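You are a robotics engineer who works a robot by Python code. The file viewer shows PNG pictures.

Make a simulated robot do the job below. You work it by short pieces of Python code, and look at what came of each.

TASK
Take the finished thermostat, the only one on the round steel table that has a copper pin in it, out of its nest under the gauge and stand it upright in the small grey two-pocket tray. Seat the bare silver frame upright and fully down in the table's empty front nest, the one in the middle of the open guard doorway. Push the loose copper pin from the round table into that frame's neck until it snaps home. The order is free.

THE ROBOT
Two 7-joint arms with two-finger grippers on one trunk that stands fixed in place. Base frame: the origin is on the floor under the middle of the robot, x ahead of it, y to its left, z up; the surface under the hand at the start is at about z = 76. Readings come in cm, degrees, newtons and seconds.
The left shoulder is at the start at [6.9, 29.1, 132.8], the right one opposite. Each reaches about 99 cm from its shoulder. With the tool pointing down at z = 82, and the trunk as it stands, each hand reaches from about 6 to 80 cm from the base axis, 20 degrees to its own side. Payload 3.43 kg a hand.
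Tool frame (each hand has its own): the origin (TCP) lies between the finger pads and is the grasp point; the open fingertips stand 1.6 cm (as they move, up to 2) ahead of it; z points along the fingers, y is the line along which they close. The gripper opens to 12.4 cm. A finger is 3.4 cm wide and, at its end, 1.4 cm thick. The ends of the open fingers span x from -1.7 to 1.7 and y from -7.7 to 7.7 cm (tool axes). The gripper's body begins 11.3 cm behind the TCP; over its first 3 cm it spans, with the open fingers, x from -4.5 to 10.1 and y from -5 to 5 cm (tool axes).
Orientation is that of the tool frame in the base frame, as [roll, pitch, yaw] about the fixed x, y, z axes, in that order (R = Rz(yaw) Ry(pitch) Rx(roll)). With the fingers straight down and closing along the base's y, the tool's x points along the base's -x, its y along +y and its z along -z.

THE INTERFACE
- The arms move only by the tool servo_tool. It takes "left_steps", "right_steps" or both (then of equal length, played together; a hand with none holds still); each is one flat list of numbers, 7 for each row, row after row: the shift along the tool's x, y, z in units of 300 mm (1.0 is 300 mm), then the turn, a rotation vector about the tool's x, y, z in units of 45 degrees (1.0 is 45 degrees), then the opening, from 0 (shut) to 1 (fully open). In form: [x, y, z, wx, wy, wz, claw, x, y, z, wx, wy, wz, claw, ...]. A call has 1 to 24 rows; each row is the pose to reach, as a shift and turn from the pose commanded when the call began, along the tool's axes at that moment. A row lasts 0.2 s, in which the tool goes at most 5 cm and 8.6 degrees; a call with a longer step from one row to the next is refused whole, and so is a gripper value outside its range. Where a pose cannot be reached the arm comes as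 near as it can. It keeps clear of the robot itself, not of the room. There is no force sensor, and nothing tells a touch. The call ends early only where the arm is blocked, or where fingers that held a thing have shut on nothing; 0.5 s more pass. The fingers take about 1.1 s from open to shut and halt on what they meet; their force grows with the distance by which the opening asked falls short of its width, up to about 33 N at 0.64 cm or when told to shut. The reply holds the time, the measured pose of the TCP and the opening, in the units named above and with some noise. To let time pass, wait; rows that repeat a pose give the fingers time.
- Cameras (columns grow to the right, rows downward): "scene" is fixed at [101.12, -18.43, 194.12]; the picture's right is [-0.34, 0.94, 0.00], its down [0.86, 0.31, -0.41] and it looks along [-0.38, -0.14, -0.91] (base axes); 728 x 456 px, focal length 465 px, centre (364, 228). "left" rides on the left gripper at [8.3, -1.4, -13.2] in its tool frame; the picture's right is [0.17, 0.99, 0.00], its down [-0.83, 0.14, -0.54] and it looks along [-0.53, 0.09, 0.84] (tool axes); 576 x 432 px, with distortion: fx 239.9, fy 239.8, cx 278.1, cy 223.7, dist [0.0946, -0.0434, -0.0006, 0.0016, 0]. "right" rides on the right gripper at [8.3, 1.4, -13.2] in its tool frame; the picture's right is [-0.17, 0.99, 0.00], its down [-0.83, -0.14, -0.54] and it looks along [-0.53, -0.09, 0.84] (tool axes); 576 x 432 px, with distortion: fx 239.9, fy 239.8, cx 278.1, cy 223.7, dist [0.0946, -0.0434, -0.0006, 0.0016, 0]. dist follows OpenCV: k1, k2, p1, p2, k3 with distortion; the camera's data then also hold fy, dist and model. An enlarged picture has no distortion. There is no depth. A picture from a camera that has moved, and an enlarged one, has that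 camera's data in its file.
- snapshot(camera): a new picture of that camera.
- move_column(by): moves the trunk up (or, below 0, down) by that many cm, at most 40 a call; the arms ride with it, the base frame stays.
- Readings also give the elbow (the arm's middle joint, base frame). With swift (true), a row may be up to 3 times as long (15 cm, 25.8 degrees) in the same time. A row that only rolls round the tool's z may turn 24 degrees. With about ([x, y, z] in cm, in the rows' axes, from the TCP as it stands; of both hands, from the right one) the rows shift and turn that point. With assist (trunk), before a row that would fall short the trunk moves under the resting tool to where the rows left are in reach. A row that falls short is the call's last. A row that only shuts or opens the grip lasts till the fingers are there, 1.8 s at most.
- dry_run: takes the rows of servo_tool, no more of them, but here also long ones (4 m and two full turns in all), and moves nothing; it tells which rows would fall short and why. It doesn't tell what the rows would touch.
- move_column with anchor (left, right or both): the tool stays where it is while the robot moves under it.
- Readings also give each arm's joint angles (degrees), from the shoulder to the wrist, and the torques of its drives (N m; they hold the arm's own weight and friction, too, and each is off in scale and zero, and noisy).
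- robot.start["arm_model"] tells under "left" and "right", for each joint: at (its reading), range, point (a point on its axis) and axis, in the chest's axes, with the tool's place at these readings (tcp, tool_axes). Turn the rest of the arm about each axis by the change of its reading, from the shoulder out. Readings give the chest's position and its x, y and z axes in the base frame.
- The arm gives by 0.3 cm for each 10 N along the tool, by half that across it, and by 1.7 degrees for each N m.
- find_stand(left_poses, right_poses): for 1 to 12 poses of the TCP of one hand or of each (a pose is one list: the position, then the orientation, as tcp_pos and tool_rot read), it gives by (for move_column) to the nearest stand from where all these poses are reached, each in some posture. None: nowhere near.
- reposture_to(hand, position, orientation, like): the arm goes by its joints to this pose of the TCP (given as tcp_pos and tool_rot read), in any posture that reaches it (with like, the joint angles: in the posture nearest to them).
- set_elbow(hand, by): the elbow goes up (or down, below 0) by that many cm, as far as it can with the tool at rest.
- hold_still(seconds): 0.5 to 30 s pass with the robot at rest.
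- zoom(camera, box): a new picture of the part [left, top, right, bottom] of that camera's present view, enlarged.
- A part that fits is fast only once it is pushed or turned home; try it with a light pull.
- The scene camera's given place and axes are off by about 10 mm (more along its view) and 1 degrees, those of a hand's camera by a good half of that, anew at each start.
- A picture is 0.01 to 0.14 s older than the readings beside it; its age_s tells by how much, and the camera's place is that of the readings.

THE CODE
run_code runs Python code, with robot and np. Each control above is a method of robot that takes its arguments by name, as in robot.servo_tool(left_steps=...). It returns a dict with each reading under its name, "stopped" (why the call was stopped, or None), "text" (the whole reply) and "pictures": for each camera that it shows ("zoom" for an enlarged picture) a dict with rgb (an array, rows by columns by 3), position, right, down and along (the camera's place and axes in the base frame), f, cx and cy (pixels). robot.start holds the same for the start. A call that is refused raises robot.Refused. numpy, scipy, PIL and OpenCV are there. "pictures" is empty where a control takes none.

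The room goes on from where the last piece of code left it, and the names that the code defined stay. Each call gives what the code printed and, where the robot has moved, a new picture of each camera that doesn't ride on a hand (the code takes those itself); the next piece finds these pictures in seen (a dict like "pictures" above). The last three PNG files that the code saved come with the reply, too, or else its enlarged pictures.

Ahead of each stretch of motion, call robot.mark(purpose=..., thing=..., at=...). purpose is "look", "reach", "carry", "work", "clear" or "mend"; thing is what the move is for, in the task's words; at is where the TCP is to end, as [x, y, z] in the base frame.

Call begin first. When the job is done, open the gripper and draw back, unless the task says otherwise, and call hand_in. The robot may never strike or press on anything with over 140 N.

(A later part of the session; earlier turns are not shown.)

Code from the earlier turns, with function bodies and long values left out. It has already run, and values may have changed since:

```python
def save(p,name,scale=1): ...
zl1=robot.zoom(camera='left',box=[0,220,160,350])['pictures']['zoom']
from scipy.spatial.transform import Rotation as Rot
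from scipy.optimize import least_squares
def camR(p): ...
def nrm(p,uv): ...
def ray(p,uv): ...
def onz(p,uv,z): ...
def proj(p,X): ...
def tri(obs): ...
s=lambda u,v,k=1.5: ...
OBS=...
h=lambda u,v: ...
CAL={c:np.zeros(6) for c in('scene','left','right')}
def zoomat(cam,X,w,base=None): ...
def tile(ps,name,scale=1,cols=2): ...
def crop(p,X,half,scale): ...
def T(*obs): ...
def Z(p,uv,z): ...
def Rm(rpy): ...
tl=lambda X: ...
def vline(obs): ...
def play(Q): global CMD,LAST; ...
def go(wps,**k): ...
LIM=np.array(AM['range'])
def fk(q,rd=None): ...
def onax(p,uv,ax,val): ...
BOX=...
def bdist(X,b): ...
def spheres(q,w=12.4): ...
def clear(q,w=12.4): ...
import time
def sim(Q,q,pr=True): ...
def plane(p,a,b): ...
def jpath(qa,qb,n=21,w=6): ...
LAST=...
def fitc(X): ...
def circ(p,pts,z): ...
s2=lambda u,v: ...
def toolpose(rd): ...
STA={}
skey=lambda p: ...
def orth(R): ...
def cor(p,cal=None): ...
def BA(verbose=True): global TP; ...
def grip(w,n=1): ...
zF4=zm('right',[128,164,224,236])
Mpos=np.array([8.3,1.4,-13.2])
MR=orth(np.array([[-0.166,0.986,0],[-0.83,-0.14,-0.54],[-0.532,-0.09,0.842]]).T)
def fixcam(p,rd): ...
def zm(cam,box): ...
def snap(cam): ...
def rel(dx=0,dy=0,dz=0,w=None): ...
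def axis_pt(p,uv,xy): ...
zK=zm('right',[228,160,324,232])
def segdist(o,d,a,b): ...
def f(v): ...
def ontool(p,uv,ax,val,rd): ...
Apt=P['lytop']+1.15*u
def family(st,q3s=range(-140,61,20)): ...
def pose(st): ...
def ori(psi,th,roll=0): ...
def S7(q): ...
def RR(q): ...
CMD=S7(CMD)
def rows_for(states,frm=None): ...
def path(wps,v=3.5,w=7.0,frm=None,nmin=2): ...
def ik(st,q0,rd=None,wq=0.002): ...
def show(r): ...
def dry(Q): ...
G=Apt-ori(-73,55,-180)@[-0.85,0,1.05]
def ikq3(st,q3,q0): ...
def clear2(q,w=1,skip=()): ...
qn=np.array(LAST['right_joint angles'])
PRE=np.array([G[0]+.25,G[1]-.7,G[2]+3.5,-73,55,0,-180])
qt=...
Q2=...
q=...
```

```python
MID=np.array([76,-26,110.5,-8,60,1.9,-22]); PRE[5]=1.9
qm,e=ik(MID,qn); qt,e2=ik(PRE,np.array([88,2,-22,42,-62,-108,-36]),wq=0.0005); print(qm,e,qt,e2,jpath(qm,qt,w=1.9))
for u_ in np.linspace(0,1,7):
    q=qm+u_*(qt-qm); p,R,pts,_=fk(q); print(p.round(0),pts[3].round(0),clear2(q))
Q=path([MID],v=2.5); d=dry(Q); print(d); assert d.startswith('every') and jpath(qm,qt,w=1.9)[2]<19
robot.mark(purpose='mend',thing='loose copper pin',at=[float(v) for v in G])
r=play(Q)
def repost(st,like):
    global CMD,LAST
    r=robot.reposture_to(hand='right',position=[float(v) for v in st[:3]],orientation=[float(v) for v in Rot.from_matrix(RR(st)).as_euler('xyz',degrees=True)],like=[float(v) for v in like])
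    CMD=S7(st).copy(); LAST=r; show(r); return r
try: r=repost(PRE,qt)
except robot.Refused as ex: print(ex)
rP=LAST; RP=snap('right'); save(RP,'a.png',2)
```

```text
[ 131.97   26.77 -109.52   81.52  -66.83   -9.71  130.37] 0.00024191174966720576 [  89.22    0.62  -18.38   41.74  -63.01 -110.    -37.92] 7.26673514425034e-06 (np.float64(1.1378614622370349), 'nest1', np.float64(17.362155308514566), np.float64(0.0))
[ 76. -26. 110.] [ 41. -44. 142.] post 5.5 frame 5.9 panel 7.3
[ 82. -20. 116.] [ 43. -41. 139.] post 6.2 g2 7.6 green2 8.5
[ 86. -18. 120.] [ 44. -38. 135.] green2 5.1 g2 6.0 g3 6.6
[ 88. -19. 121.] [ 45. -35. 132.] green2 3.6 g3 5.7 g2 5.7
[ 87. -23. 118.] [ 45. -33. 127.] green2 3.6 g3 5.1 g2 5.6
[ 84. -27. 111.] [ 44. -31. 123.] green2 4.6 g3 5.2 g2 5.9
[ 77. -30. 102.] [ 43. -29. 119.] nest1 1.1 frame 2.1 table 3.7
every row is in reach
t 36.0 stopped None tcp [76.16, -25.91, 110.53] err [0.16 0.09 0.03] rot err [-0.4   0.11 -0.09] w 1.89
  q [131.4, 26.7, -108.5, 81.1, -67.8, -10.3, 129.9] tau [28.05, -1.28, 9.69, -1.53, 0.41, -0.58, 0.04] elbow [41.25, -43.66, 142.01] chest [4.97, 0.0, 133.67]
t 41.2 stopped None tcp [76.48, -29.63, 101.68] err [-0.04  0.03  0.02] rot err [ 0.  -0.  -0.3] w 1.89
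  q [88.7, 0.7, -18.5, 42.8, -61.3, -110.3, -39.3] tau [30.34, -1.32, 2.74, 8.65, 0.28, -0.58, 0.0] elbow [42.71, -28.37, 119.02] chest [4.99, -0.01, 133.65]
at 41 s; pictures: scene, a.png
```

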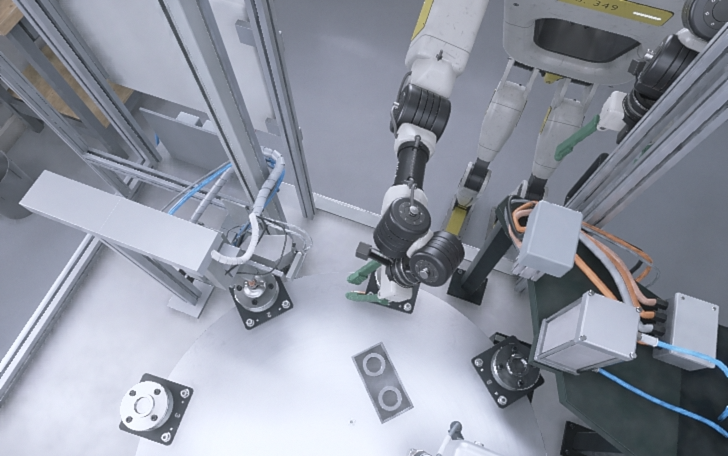

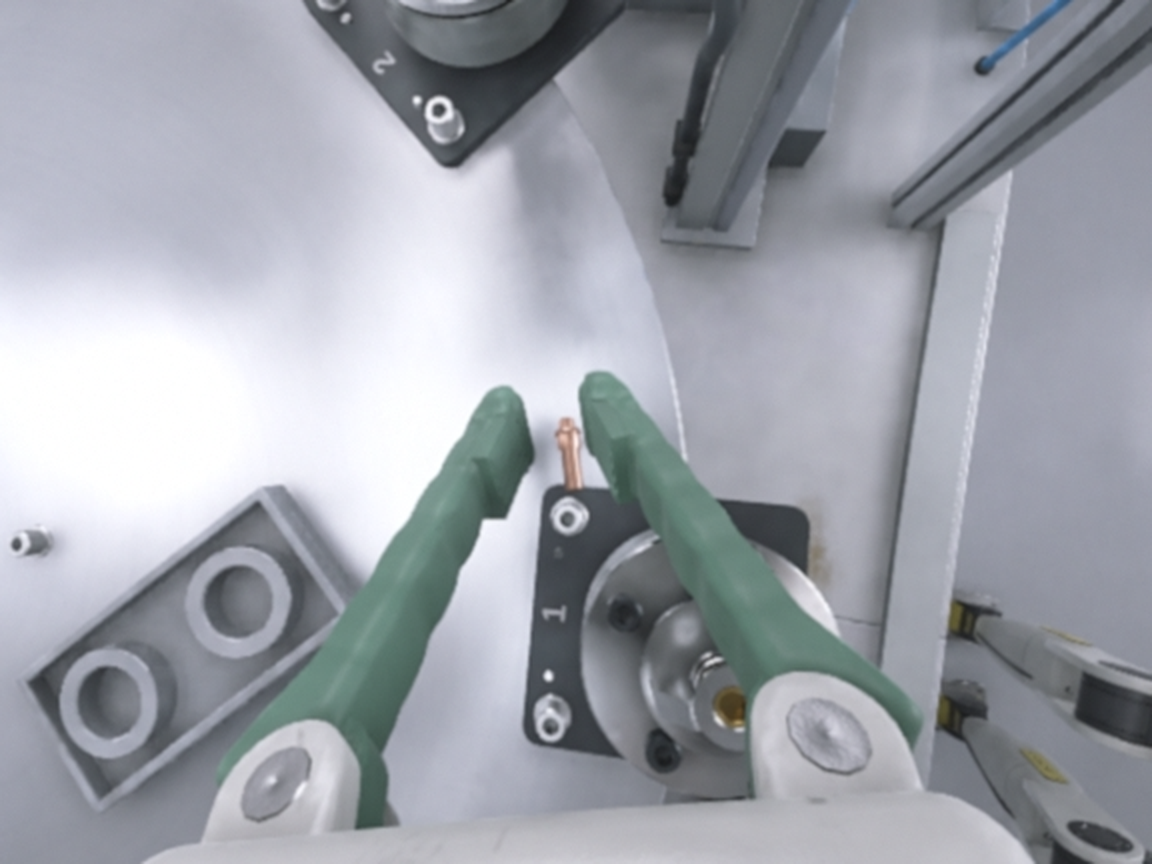

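```python
zP=zm('right',[228,180,338,275]); zP2=zm('right',[250,280,400,400]); zP3=zm('right',[150,0,420,140]); zPs=zm('scene',[325,235,445,320]); zPl=zm('left',[25,235,140,320])
save(zP,'a.png',2); tile([zP2,zP3],'b.png',1.5,1); tile([zPs,zPl],'c.png',1.5,1)
```

```text
at 41 s; pictures: a.png, b.png, c.png
```

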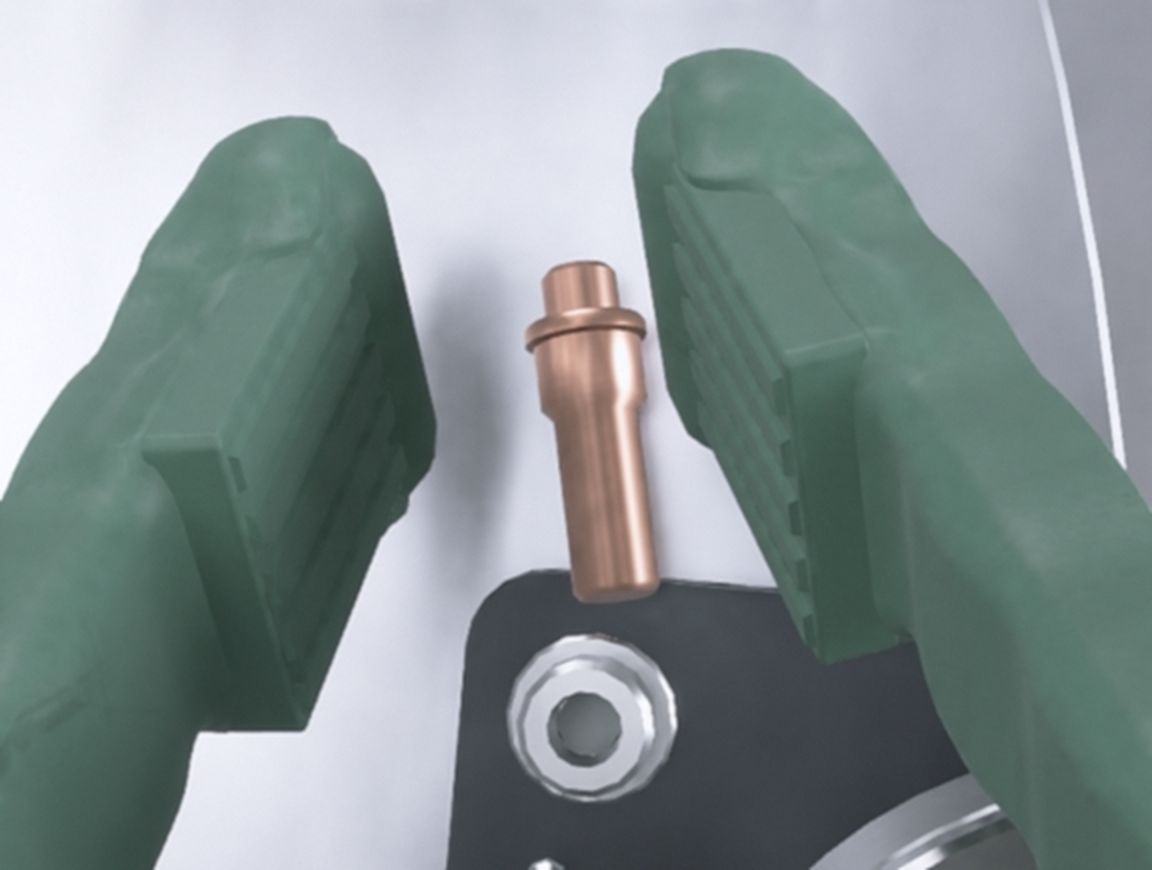

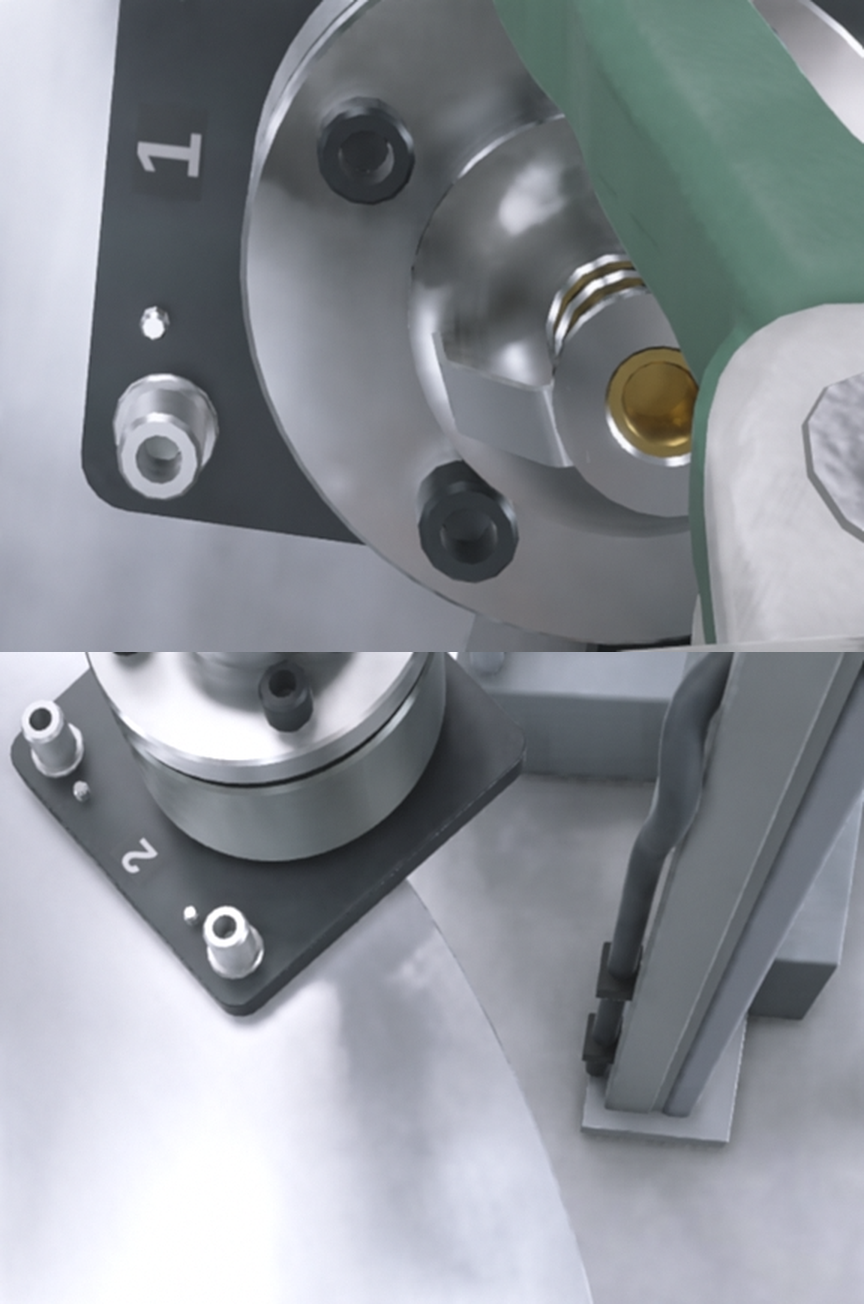

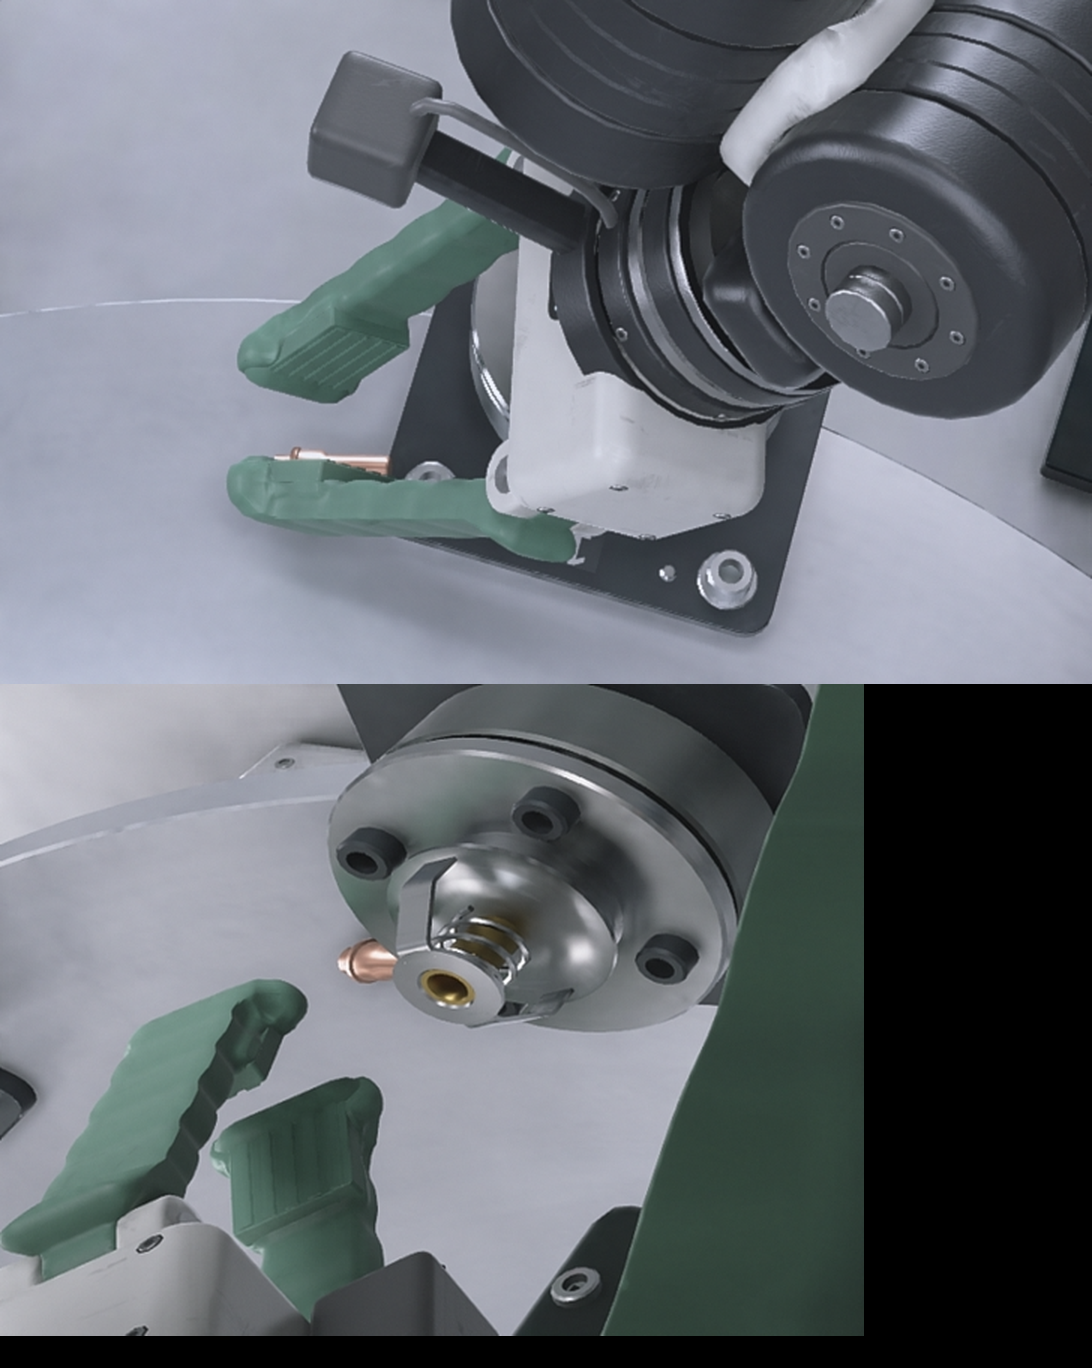

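```python
for k,uv in {'n1p1':(585,729),'lytop':(616,593),'lycollar':(586,333),'lybot':(578,267)}.items(): OBS[k].append((zP,h(*uv)))
for k,uv in {'n1d':(366,157),'n1c':(469,535),'n1p2':(159,461),'hole':(661,403)}.items(): OBS[k].append((zP2,s(*uv)))
for k,uv in {'n2p1':(224,927),'n2p2':(40,719),'n2s1':(283,683)}.items(): OBS[k].append((zP3,s2(*uv)))
P=BA(['lytop','lycollar','lybot','hole','n1p1','n1d','n2p1'])
def locate(obs,rd,ps=0.1,rs=0.2):
    # true tool pose from landmarks seen by the hand camera; returns the station's correction too
    key=skey(obs[0][0])
    def f(v):
        STA[key]=v; out=[(proj(cor(p),P[k])-uv)/p['f']/0.001 for p,uv,k in obs]
        return np.concatenate(out+[v[:3]/rs,v[3:]/ps])
    res=least_squares(f,np.zeros(6)); STA[key]=res.x; c=cor(obs[0][0])
    Mc=MR@Rot.from_rotvec(np.radians(CAL['right'][:3])).as_matrix(); mp=Mpos+MR@CAL['right'][3:]
    tR=camR(c)@Mc.T; tp=c['position']-tR@mp
    print('located',tp,'reading',rd['right_tcp_pos'],'cmd',CMD[:3],'rot',np.degrees(Rot.from_matrix(tR@RR(CMD).T).as_rotvec()),'res',np.abs(res.fun).max().round(1)); return tp,tR
tp,tR=locate([(p,uv,k) for k in OBS for p,uv in OBS[k] if skey(p)==skey(zP)],rP)
u=(P['lybot']-P['lytop']); u/=np.linalg.norm(u); print(np.degrees(np.arctan2(u[1],u[0])),np.degrees(np.arcsin(u[2])))
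print('plate corner',[Z(zP,h(*uv),96.6)[:2] for uv in [(780,590),(660,578),(530,570),(490,590),(468,630),(450,860)]])
print('table z from pin foot',T((zK,h(571,383)),(zF4,s(442,224)),(zl1,s(381,268))))
print('col',[Z(zP3,s2(*uv),77)[:2] for uv in [(605,1108),(662,1111),(688,1116),(585,1065)]])
```

```text
scene [-0.09 -0.06 -0.72 -0.6   0.47 -2.79] [0.11 0.09 0.04 0.15 0.2  0.09]
left [ 0.05 -0.04  0.25  0.47 -0.16 -0.5 ] [0.13 0.12 0.09 0.1  0.09 0.2 ]
right [ 0.35  0.07  0.1  -0.01  0.3  -0.74] [0.04 0.04 0.05 0.02 0.03 0.04]
stations [[ 0.07  0.02  0.01  0.   -0.01  0.  ]
 [-0.04  0.08  0.07  0.02  0.01 -0.  ]
 [-0.06  0.01  0.05 -0.    0.01 -0.  ]
 [-0.01  0.08  0.    0.09  0.01  0.01]
 [ 0.01 -0.06 -0.02 -0.08 -0.01 -0.  ]
 [ 0.   -0.08  0.02 -0.03 -0.02 -0.02]
 [-0.04  0.02  0.01  0.02  0.03  0.01]
 [-0.02  0.01  0.02  0.01  0.01  0.  ]
 [ 0.05 -0.02 -0.12 -0.03 -0.05 -0.03]
 [ 0.03 -0.02 -0.01  0.01  0.03 -0.01]
 [ 0.02  0.02  0.    0.02 -0.    0.  ]
 [-0.01 -0.08 -0.08 -0.04 -0.01  0.02]]
pads [[ 1.21  3.25 -2.14]
 [ 1.21  2.69 -2.14]
 [ 1.21  5.57 -2.29]
 [ 1.21  1.87 -2.32]]
tool res [1.1 0.3 0.2 0.6 0.6 0.8 0.2 0.4 0.2 0.6 0.8 0.7 1.1 0.2 1.1 0.4 0.7 0.8 0.4 0.4 0.2 0.6 0.9 1. ]
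n1d [ 73.32 -23.98 100.55] [0.02 0.02 0.05] [2.2 0.6 0.3 0.3 0.6 0.7 0.9 0.1 0.6]
n2p1 [ 84.23 -43.18  97.6 ] [0.05 0.04 0.05] [2.7 0.6 0.5 2.3 0.7 0.2 0.4]
n1p1 [ 75.98 -26.58  97.6 ] [0.03 0.02 0.05] [1.4 0.  0.4 1.  0.1 0.8 0.1 0.4 0.4 0.1 0.7]
hole [ 70.14 -22.73 103.02] [0.02 0.02 0.05] [1.4 0.4 0.7 0.6 0.9]
lytop [ 75.89 -27.81  97.06] [0.03 0.02 0.06] [0.3 0.5 0.6]
lycollar [ 76.6  -30.24  96.59] [0.03 0.02 0.06] [0.4 0.1 0.3]
lybot [ 76.79 -30.86  96.49] [0.03 0.02 0.06] [1.  0.3 1.2]
located [ 76.55 -29.63 101.67] reading [76.48, -29.63, 101.68] cmd [ 76.52 -29.66 101.66] rot [ 0.05 -0.11 -0.18] res 1.0
-73.56229875289192 -10.08846176179509
plate corner [array([ 74.37, -28.08]), array([ 75.53, -28.01]), array([ 76.79, -27.89]), array([ 77.14, -27.63]), array([ 77.29, -27.22]), array([ 77.12, -24.99])]
table z from pin foot (array([ 78.04, -32.02,  96.07]), array([0.02, 0.04, 0.06]))
col [array([ 71.92, -49.7 ]), array([ 69.04, -49.85]), array([ 67.72, -49.73]), array([ 73.27, -51.84])]
at 41 s; pictures: none, as the robot has not moved
```

```python
Apt=P['lytop']+1.12*u; G=Apt-ori(-73,55,-180)@[-0.85,0,1.05]; print(Apt,G)
Q=path([[G[0]+.06,G[1]-.22,G[2]+1.2,-73,55,1.9,-180],[G[0]-.02,G[1]-.02,G[2]+.08,-73,55,1.9,-180]],v=0.8); Q[:,5]=1.45
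d=dry(Q); print(d); assert d.startswith('every')
r=play(Q); rQ=r
zQ=zm('right',[228,180,338,275]); zQ2=zm('right',[250,280,400,400]); zQ3=zm('right',[150,0,420,140]); zQs=zm('scene',[325,235,445,320]); zQl=zm('left',[25,235,140,320])
save(zQ,'a.png',2); tile([zQ2,zQ3],'b.png',1.5,1); tile([zQs,zQl],'c.png',1.5,1)
```

```text
[ 76.2  -28.87  96.86] [ 76.23 -28.96  98.21]
every row is in reach
t 42.8 stopped None tcp [76.19, -29.09, 98.3] err [-0.02 -0.11  0.01] rot err [ 0.  -0.  -0.3] w 1.49
  q [87.3, 1.4, -23.8, 41.6, -59.2, -105.5, -37.9] tau [30.02, -0.83, 2.96, 8.43, 0.39, -0.57, 0.04] elbow [42.26, -28.57, 117.68] chest [4.98, -0.01, 133.66]
at 43 s; pictures: scene, a.png, b.png, c.png
```

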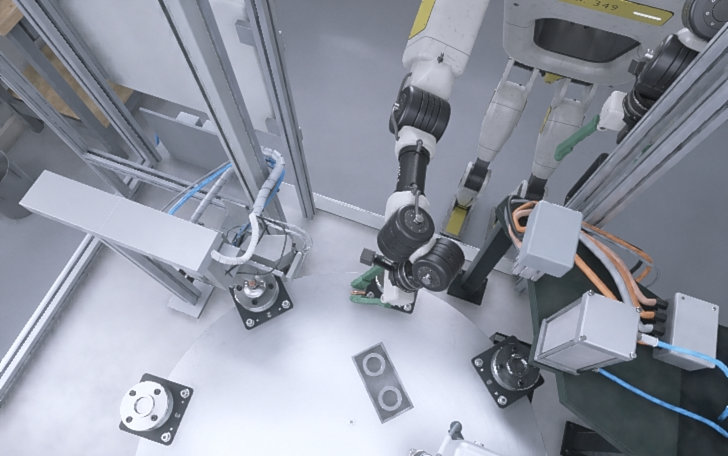

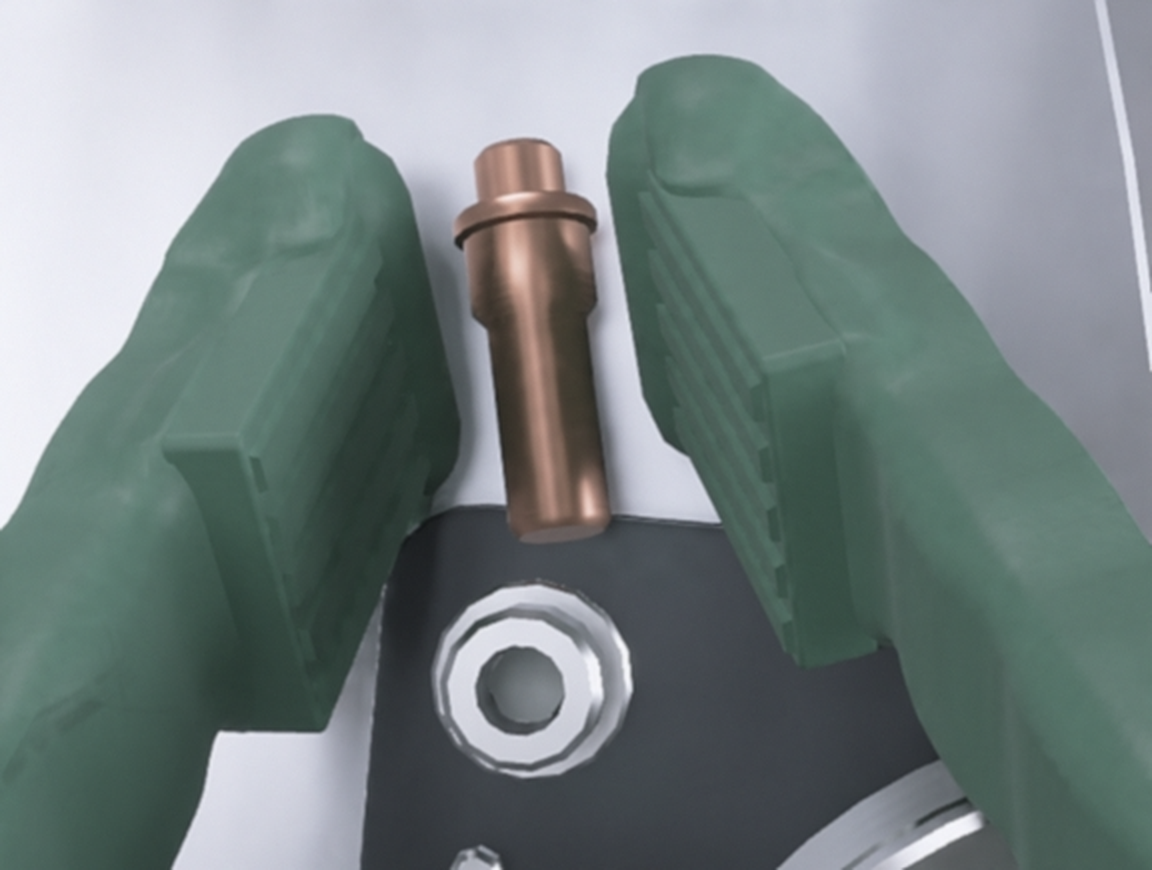

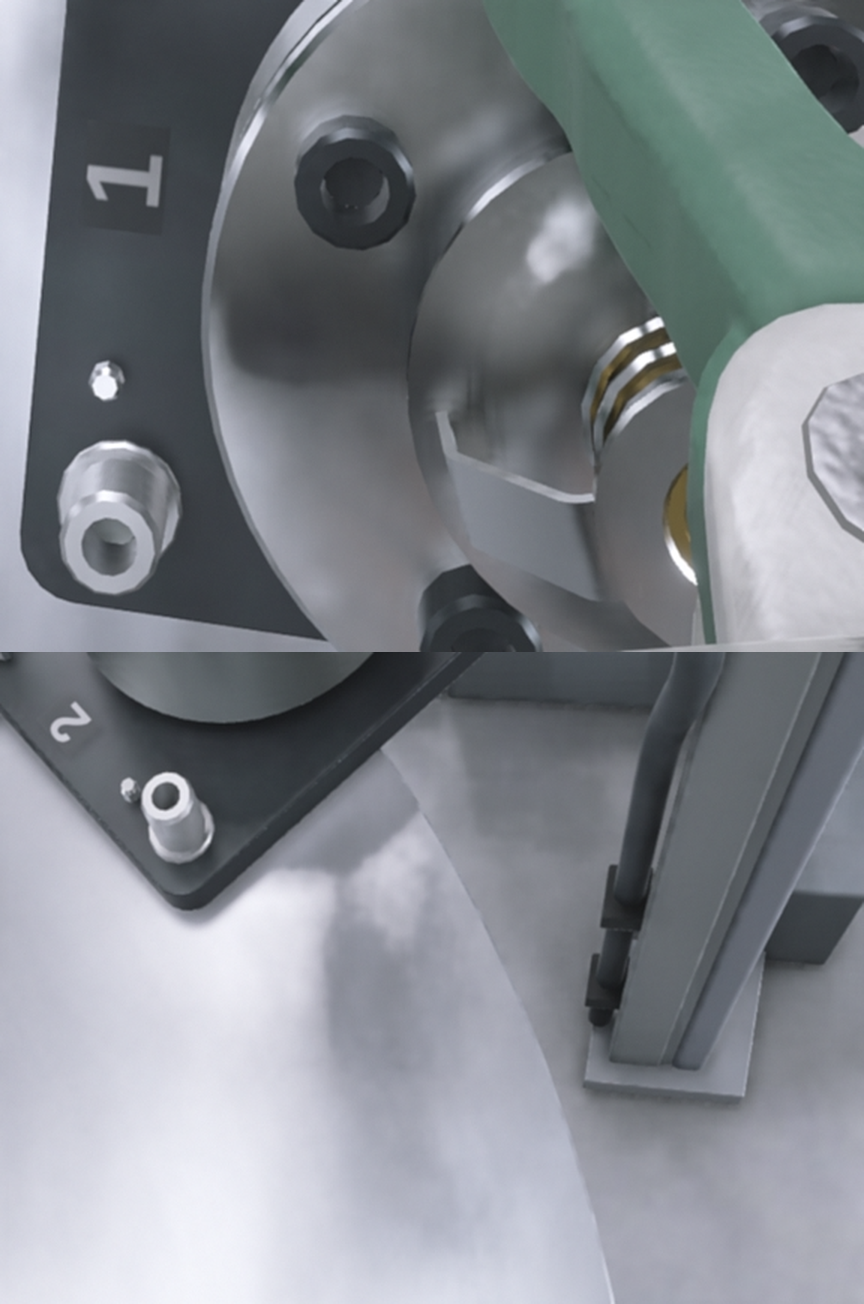

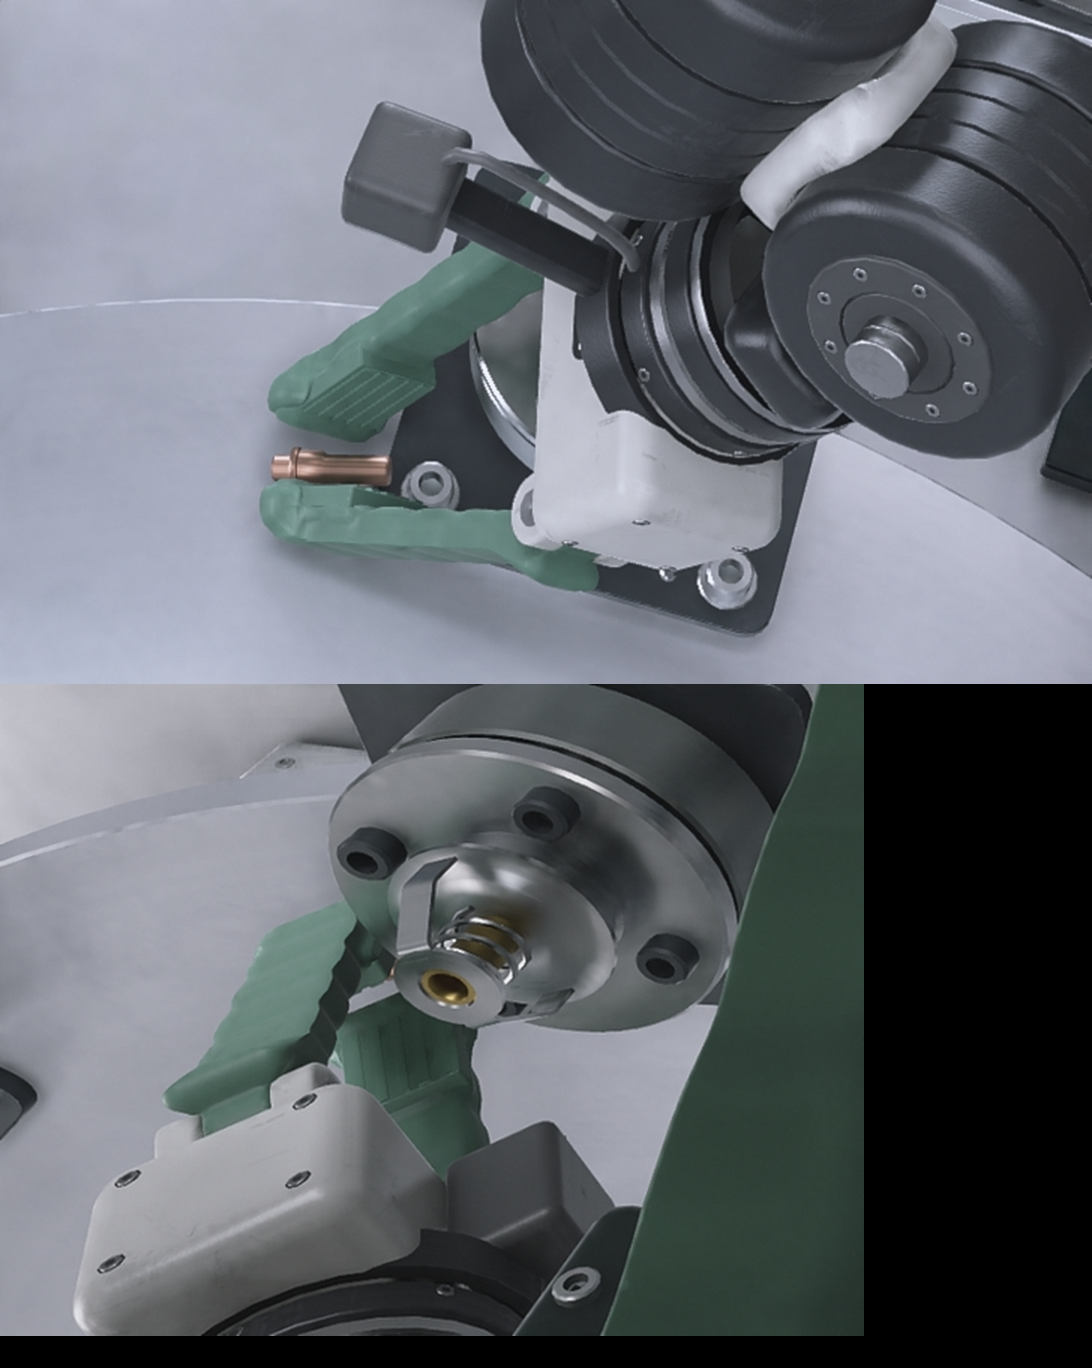

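```python
tp,tR=locate([(zQ,h(521,684),'n1p1'),(zQ,h(561,531),'lytop'),(zQ,h(526,227),'lycollar'),(zQ2,s(355,186),'n1d'),(zQ2,s(109,547),'n1p2'),(zQ3,s2(166,796),'n2p1')],rQ)
print('A',tp+tR@[-0.85,0,1.05],'pin',Apt)
dl=Apt+[0,0,-0.04]-(tp+tR@[-0.85,0,1.05]); print(dl); assert np.abs(dl).max()<0.3
r=play([rel(*dl),rel(*dl,w=0)]); rR=r
zR=zm('right',[228,180,338,275]); zRs=zm('scene',[325,235,445,320])
time.sleep(1.0)
zR2=zm('right',[228,180,338,275])
tile([zR,zR2],'a.png',1.5,1); save(zRs,'b.png',2)
```

```text
located [ 76.2  -29.    98.35] reading [76.19, -29.09, 98.3] cmd [ 76.21 -28.98  98.29] rot [-0.02 -0.03 -0.21] res 1.2
A [ 76.17 -28.91  97.  ] pin [ 76.2  -28.87  96.86]
[ 0.03  0.04 -0.18]
t 43.6 stopped None tcp [76.26, -28.93, 98.16] err [0.01 0.01 0.04] rot err [-0.05 -0.19 -0.29] w 0.77
  q [87.5, 1.4, -24.5, 41.1, -58.7, -104.9, -37.9] tau [28.65, -1.99, 3.03, 7.97, 0.3, -0.22, 0.01] elbow [42.8, -28.8, 117.96] chest [4.99, -0.03, 133.66]
at 44 s; pictures: scene, a.png, b.png
```

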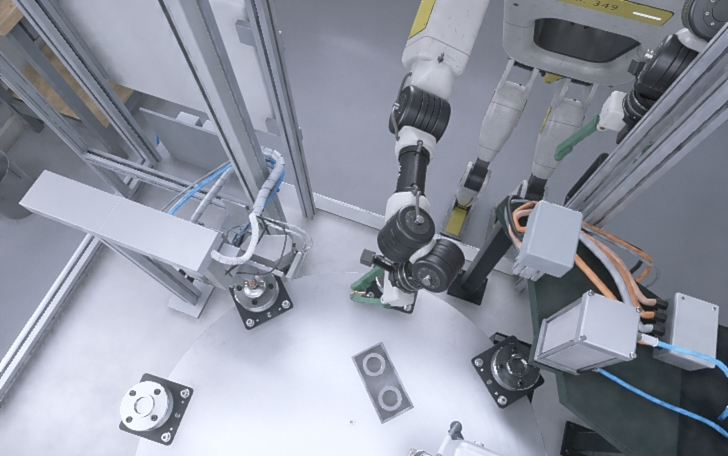

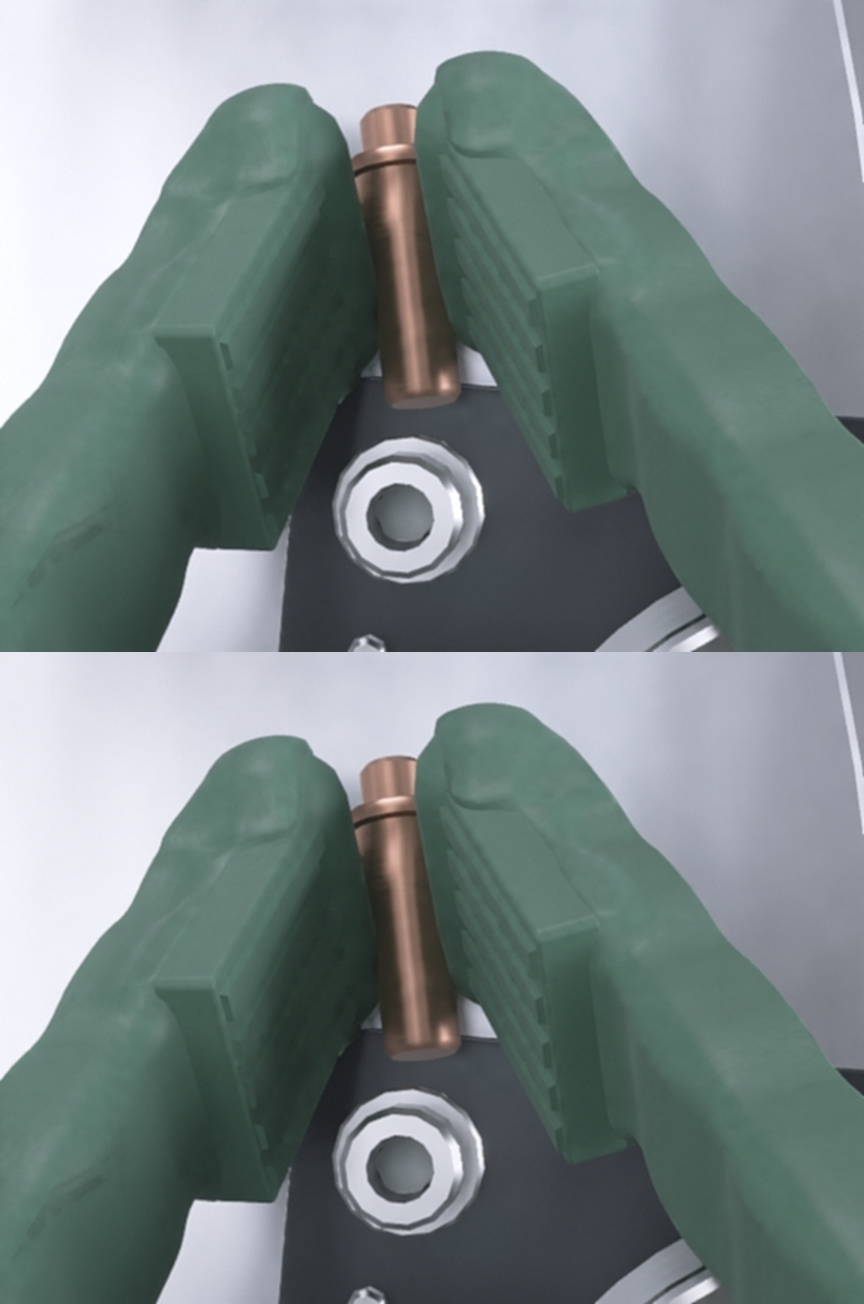

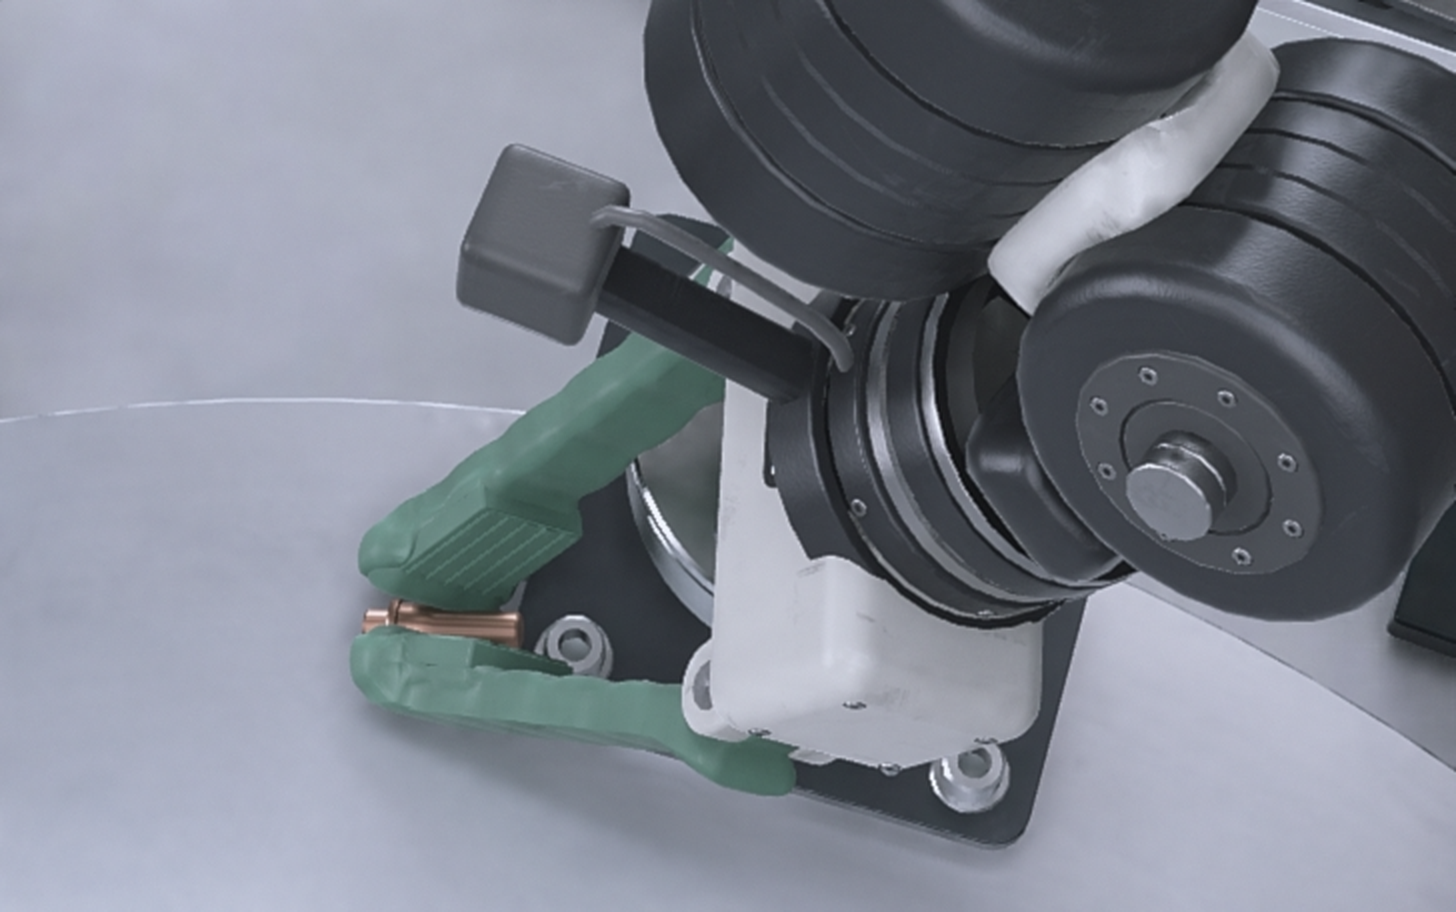

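```python
r=play([rel(0,0,dz) for dz in (0.06,0.14,0.22,0.3,0.38,0.45)]); rS=r
zS=zm('right',[228,180,338,275]); zSs=zm('scene',[325,235,445,320])
tile([zR,zS],'a.png',1.5,1); save(zSs,'b.png',2)
```

```text
t 44.9 stopped None tcp [76.19, -28.88, 98.49] err [-0.06  0.06 -0.08] rot err [ 0.02 -0.08 -0.24] w 0.77
  q [87.6, 1.3, -23.8, 41.3, -59.1, -105.4, -38.1] tau [30.33, -1.64, 2.93, 9.11, 0.1, -0.71, 0.07] elbow [42.8, -28.8, 117.96] chest [4.98, -0.01, 133.66]
at 45 s; pictures: scene, a.png, b.png
```

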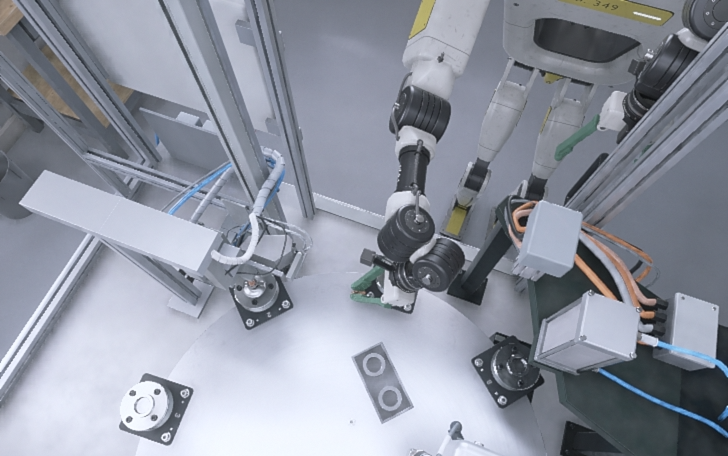

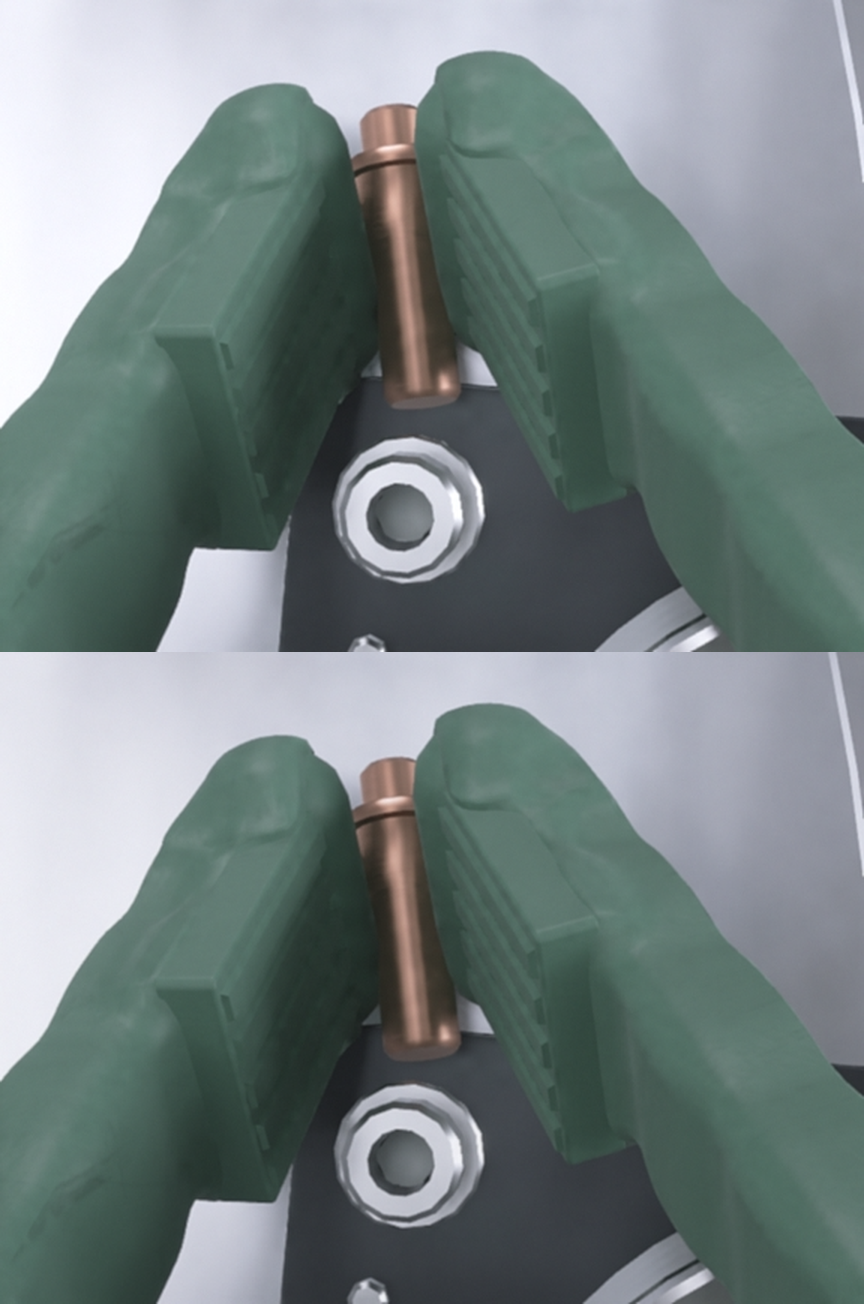

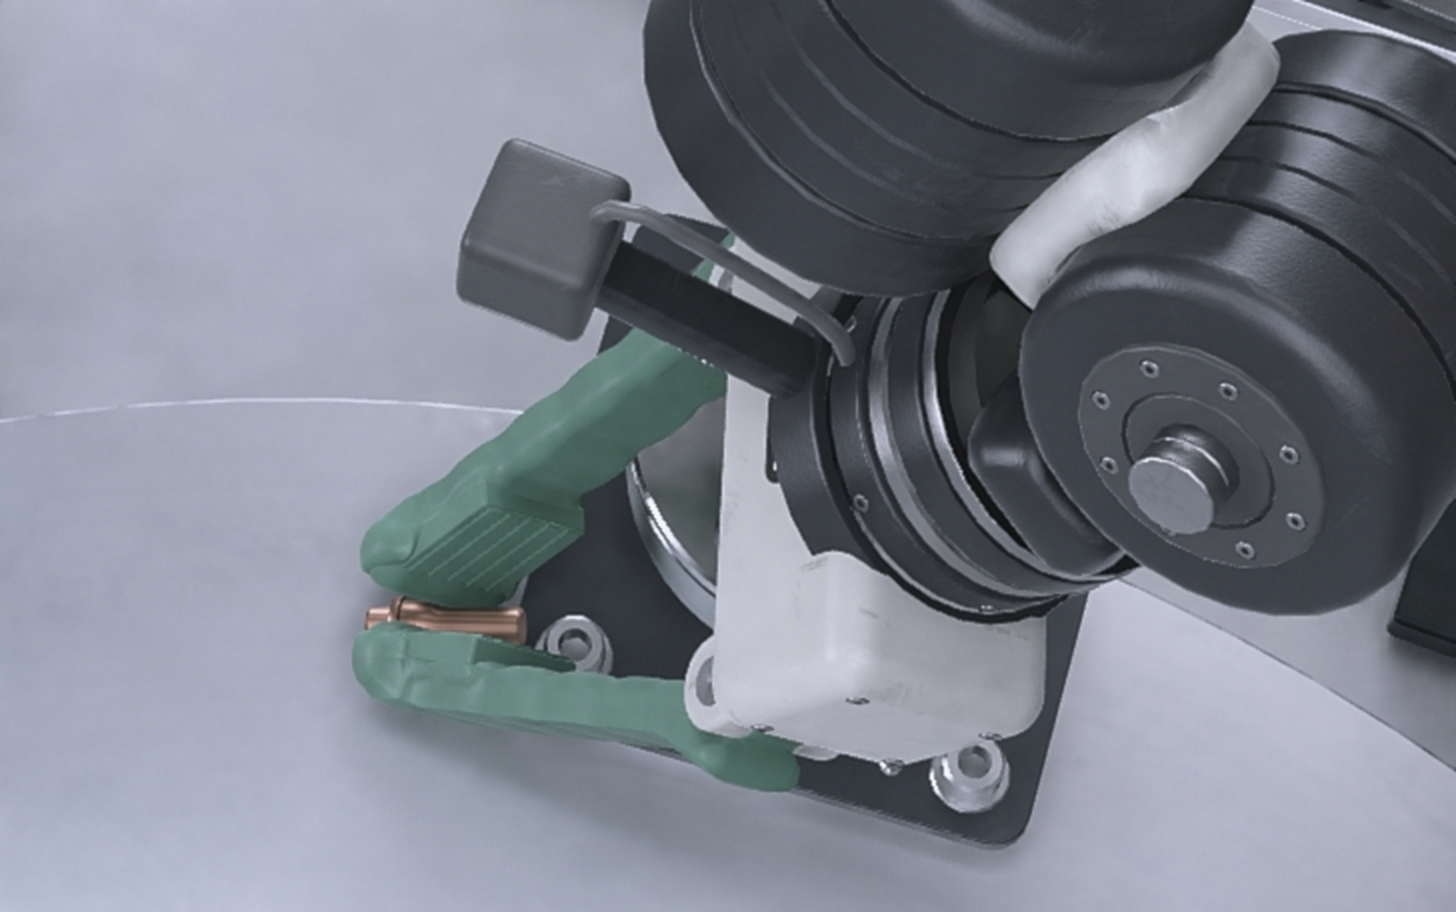

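```python
Q=path([[76.5,-29.6,100.8,-72,55,0,-178],[77,-29.8,102,-27,48,0,-90],[76.5,-28.8,103,15,45,0,0]],v=1.5,w=9.5)
print(len(Q)); q=np.array(LAST['right_joint angles'])
for st in Q[::2]:
    q,e=ik(st,q); print(st.round(0),q.round(0),fk(q)[2][3].round(0),round(e,2),clear2(q))
d=dry(Q); print(d)
```

```text
24
[  76.  -29.   99.  -73.   55.    0. -180.] [  88.    1.  -23.   42.  -60. -106.  -38.] [ 42. -29. 118.] 0.0 frame -0.3 nest1 0.2 table 0.9
[  76.  -30.  101.  -72.   55.    0. -178.] [  88.    1.  -20.   43.  -61. -109.  -38.] [ 43. -29. 118.] 0.0 nest1 0.8 frame 1.1 table 2.6
[  77.  -30.  101.  -69.   55.    0. -171.] [  86.    2.  -19.   48.  -61. -109.  -36.] [ 42. -29. 117.] 0.0 nest1 0.9 frame 1.4 table 3.1
[  77.  -30.  101.  -60.   53.    0. -154.] [  82.    4.  -20.   58.  -59. -108.  -28.] [ 41. -31. 114.] 0.0 nest1 0.9 frame 1.1 table 3.2
[  77.  -30.  102.  -48.   51.    0. -131.] [  77.    8.  -22.   70.  -56. -104.  -18.] [ 39. -33. 112.] 0.0 frame 0.7 nest1 0.8 table 3.1
[  77.  -30.  102.  -36.   49.    0. -108.] [ 72.  12. -23.  79. -52. -97.  -8.] [ 37. -36. 109.] 0.0 frame 0.5 nest1 0.8 table 3.1
[ 77. -30. 102. -26.  48.   0. -87.] [ 68.  15. -21.  86. -47. -91.  -1.] [ 35. -38. 108.] 0.0 frame 0.5 nest1 0.7 table 3.2
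[ 77. -30. 102. -17.  47.   0. -69.] [ 65.  15. -16.  90. -43. -86.   3.] [ 33. -38. 106.] 0.0 nest1 0.6 frame 0.7 table 3.5
[ 77. -30. 102.  -9.  46.   0. -51.] [ 61.  12.  -9.  92. -42. -82.   6.] [ 32. -37. 104.] 0.0 nest1 0.5 frame 0.9 table 3.8
[ 77. -29. 103.  -0.  46.   0. -34.] [ 59.   6.   2.  93. -43. -81.   8.] [ 31. -34. 103.] 0.0 nest1 0.6 frame 1.4 table 4.2
[ 77. -29. 103.   7.  45.   0. -17.] [ 59.  -2.  14.  93. -45. -81.   8.] [ 31. -29. 103.] 0.0 nest1 0.7 frame 2.0 table 4.6
[ 77. -29. 103.  14.  45.   0.  -3.] [ 61.  -9.  25.  93. -47. -84.   8.] [ 32. -25. 104.] 0.0 nest1 0.9 frame 2.5 table 4.9
every row is in reach
at 45 s; pictures: scene
```

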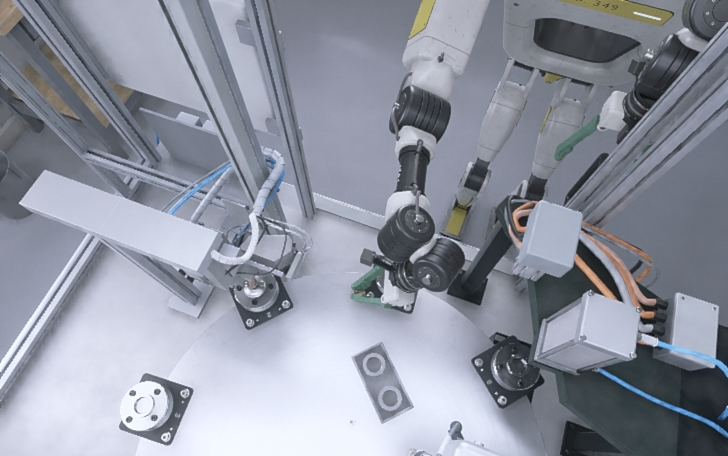

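```python
Q=path([[76.6,-29.7,101.5,-71,55,0,-176],[77,-29.8,103.6,-27,48,0,-90],[76,-28.5,105,15,45,0,0]],v=2.0,w=9.5)
d=dry(Q); print(len(Q),d); assert d.startswith('every')
robot.mark(purpose='mend',thing='loose copper pin',at=[76,-28.5,105])
r=play(Q); rT=r
RT=snap('right'); zT=zm('right',[228,170,324,242]); zTs_=zm('scene',[325,235,445,320]); zTl_=zm('left',[10,260,130,350])
save(zT,'a.png',2); tile([zTs_,zTl_],'b.png',1.5,1); save(RT,'c.png',2)
```

```text
23 every row is in reach
t 51.8 stopped None tcp [76.21, -28.6, 104.95] err [ 0.21 -0.1  -0.05] rot err [-2.16 -0.43  0.61] w 0.77
  q [62.5, -12.2, 10.1, 94.8, 44.5, -87.7, -68.6] tau [23.93, -2.04, -3.6, 8.9, -0.96, 0.38, 0.02] elbow [32.51, -21.56, 105.03] chest [5.0, -0.01, 133.78]
at 52 s; pictures: scene, a.png, b.png, c.png
```

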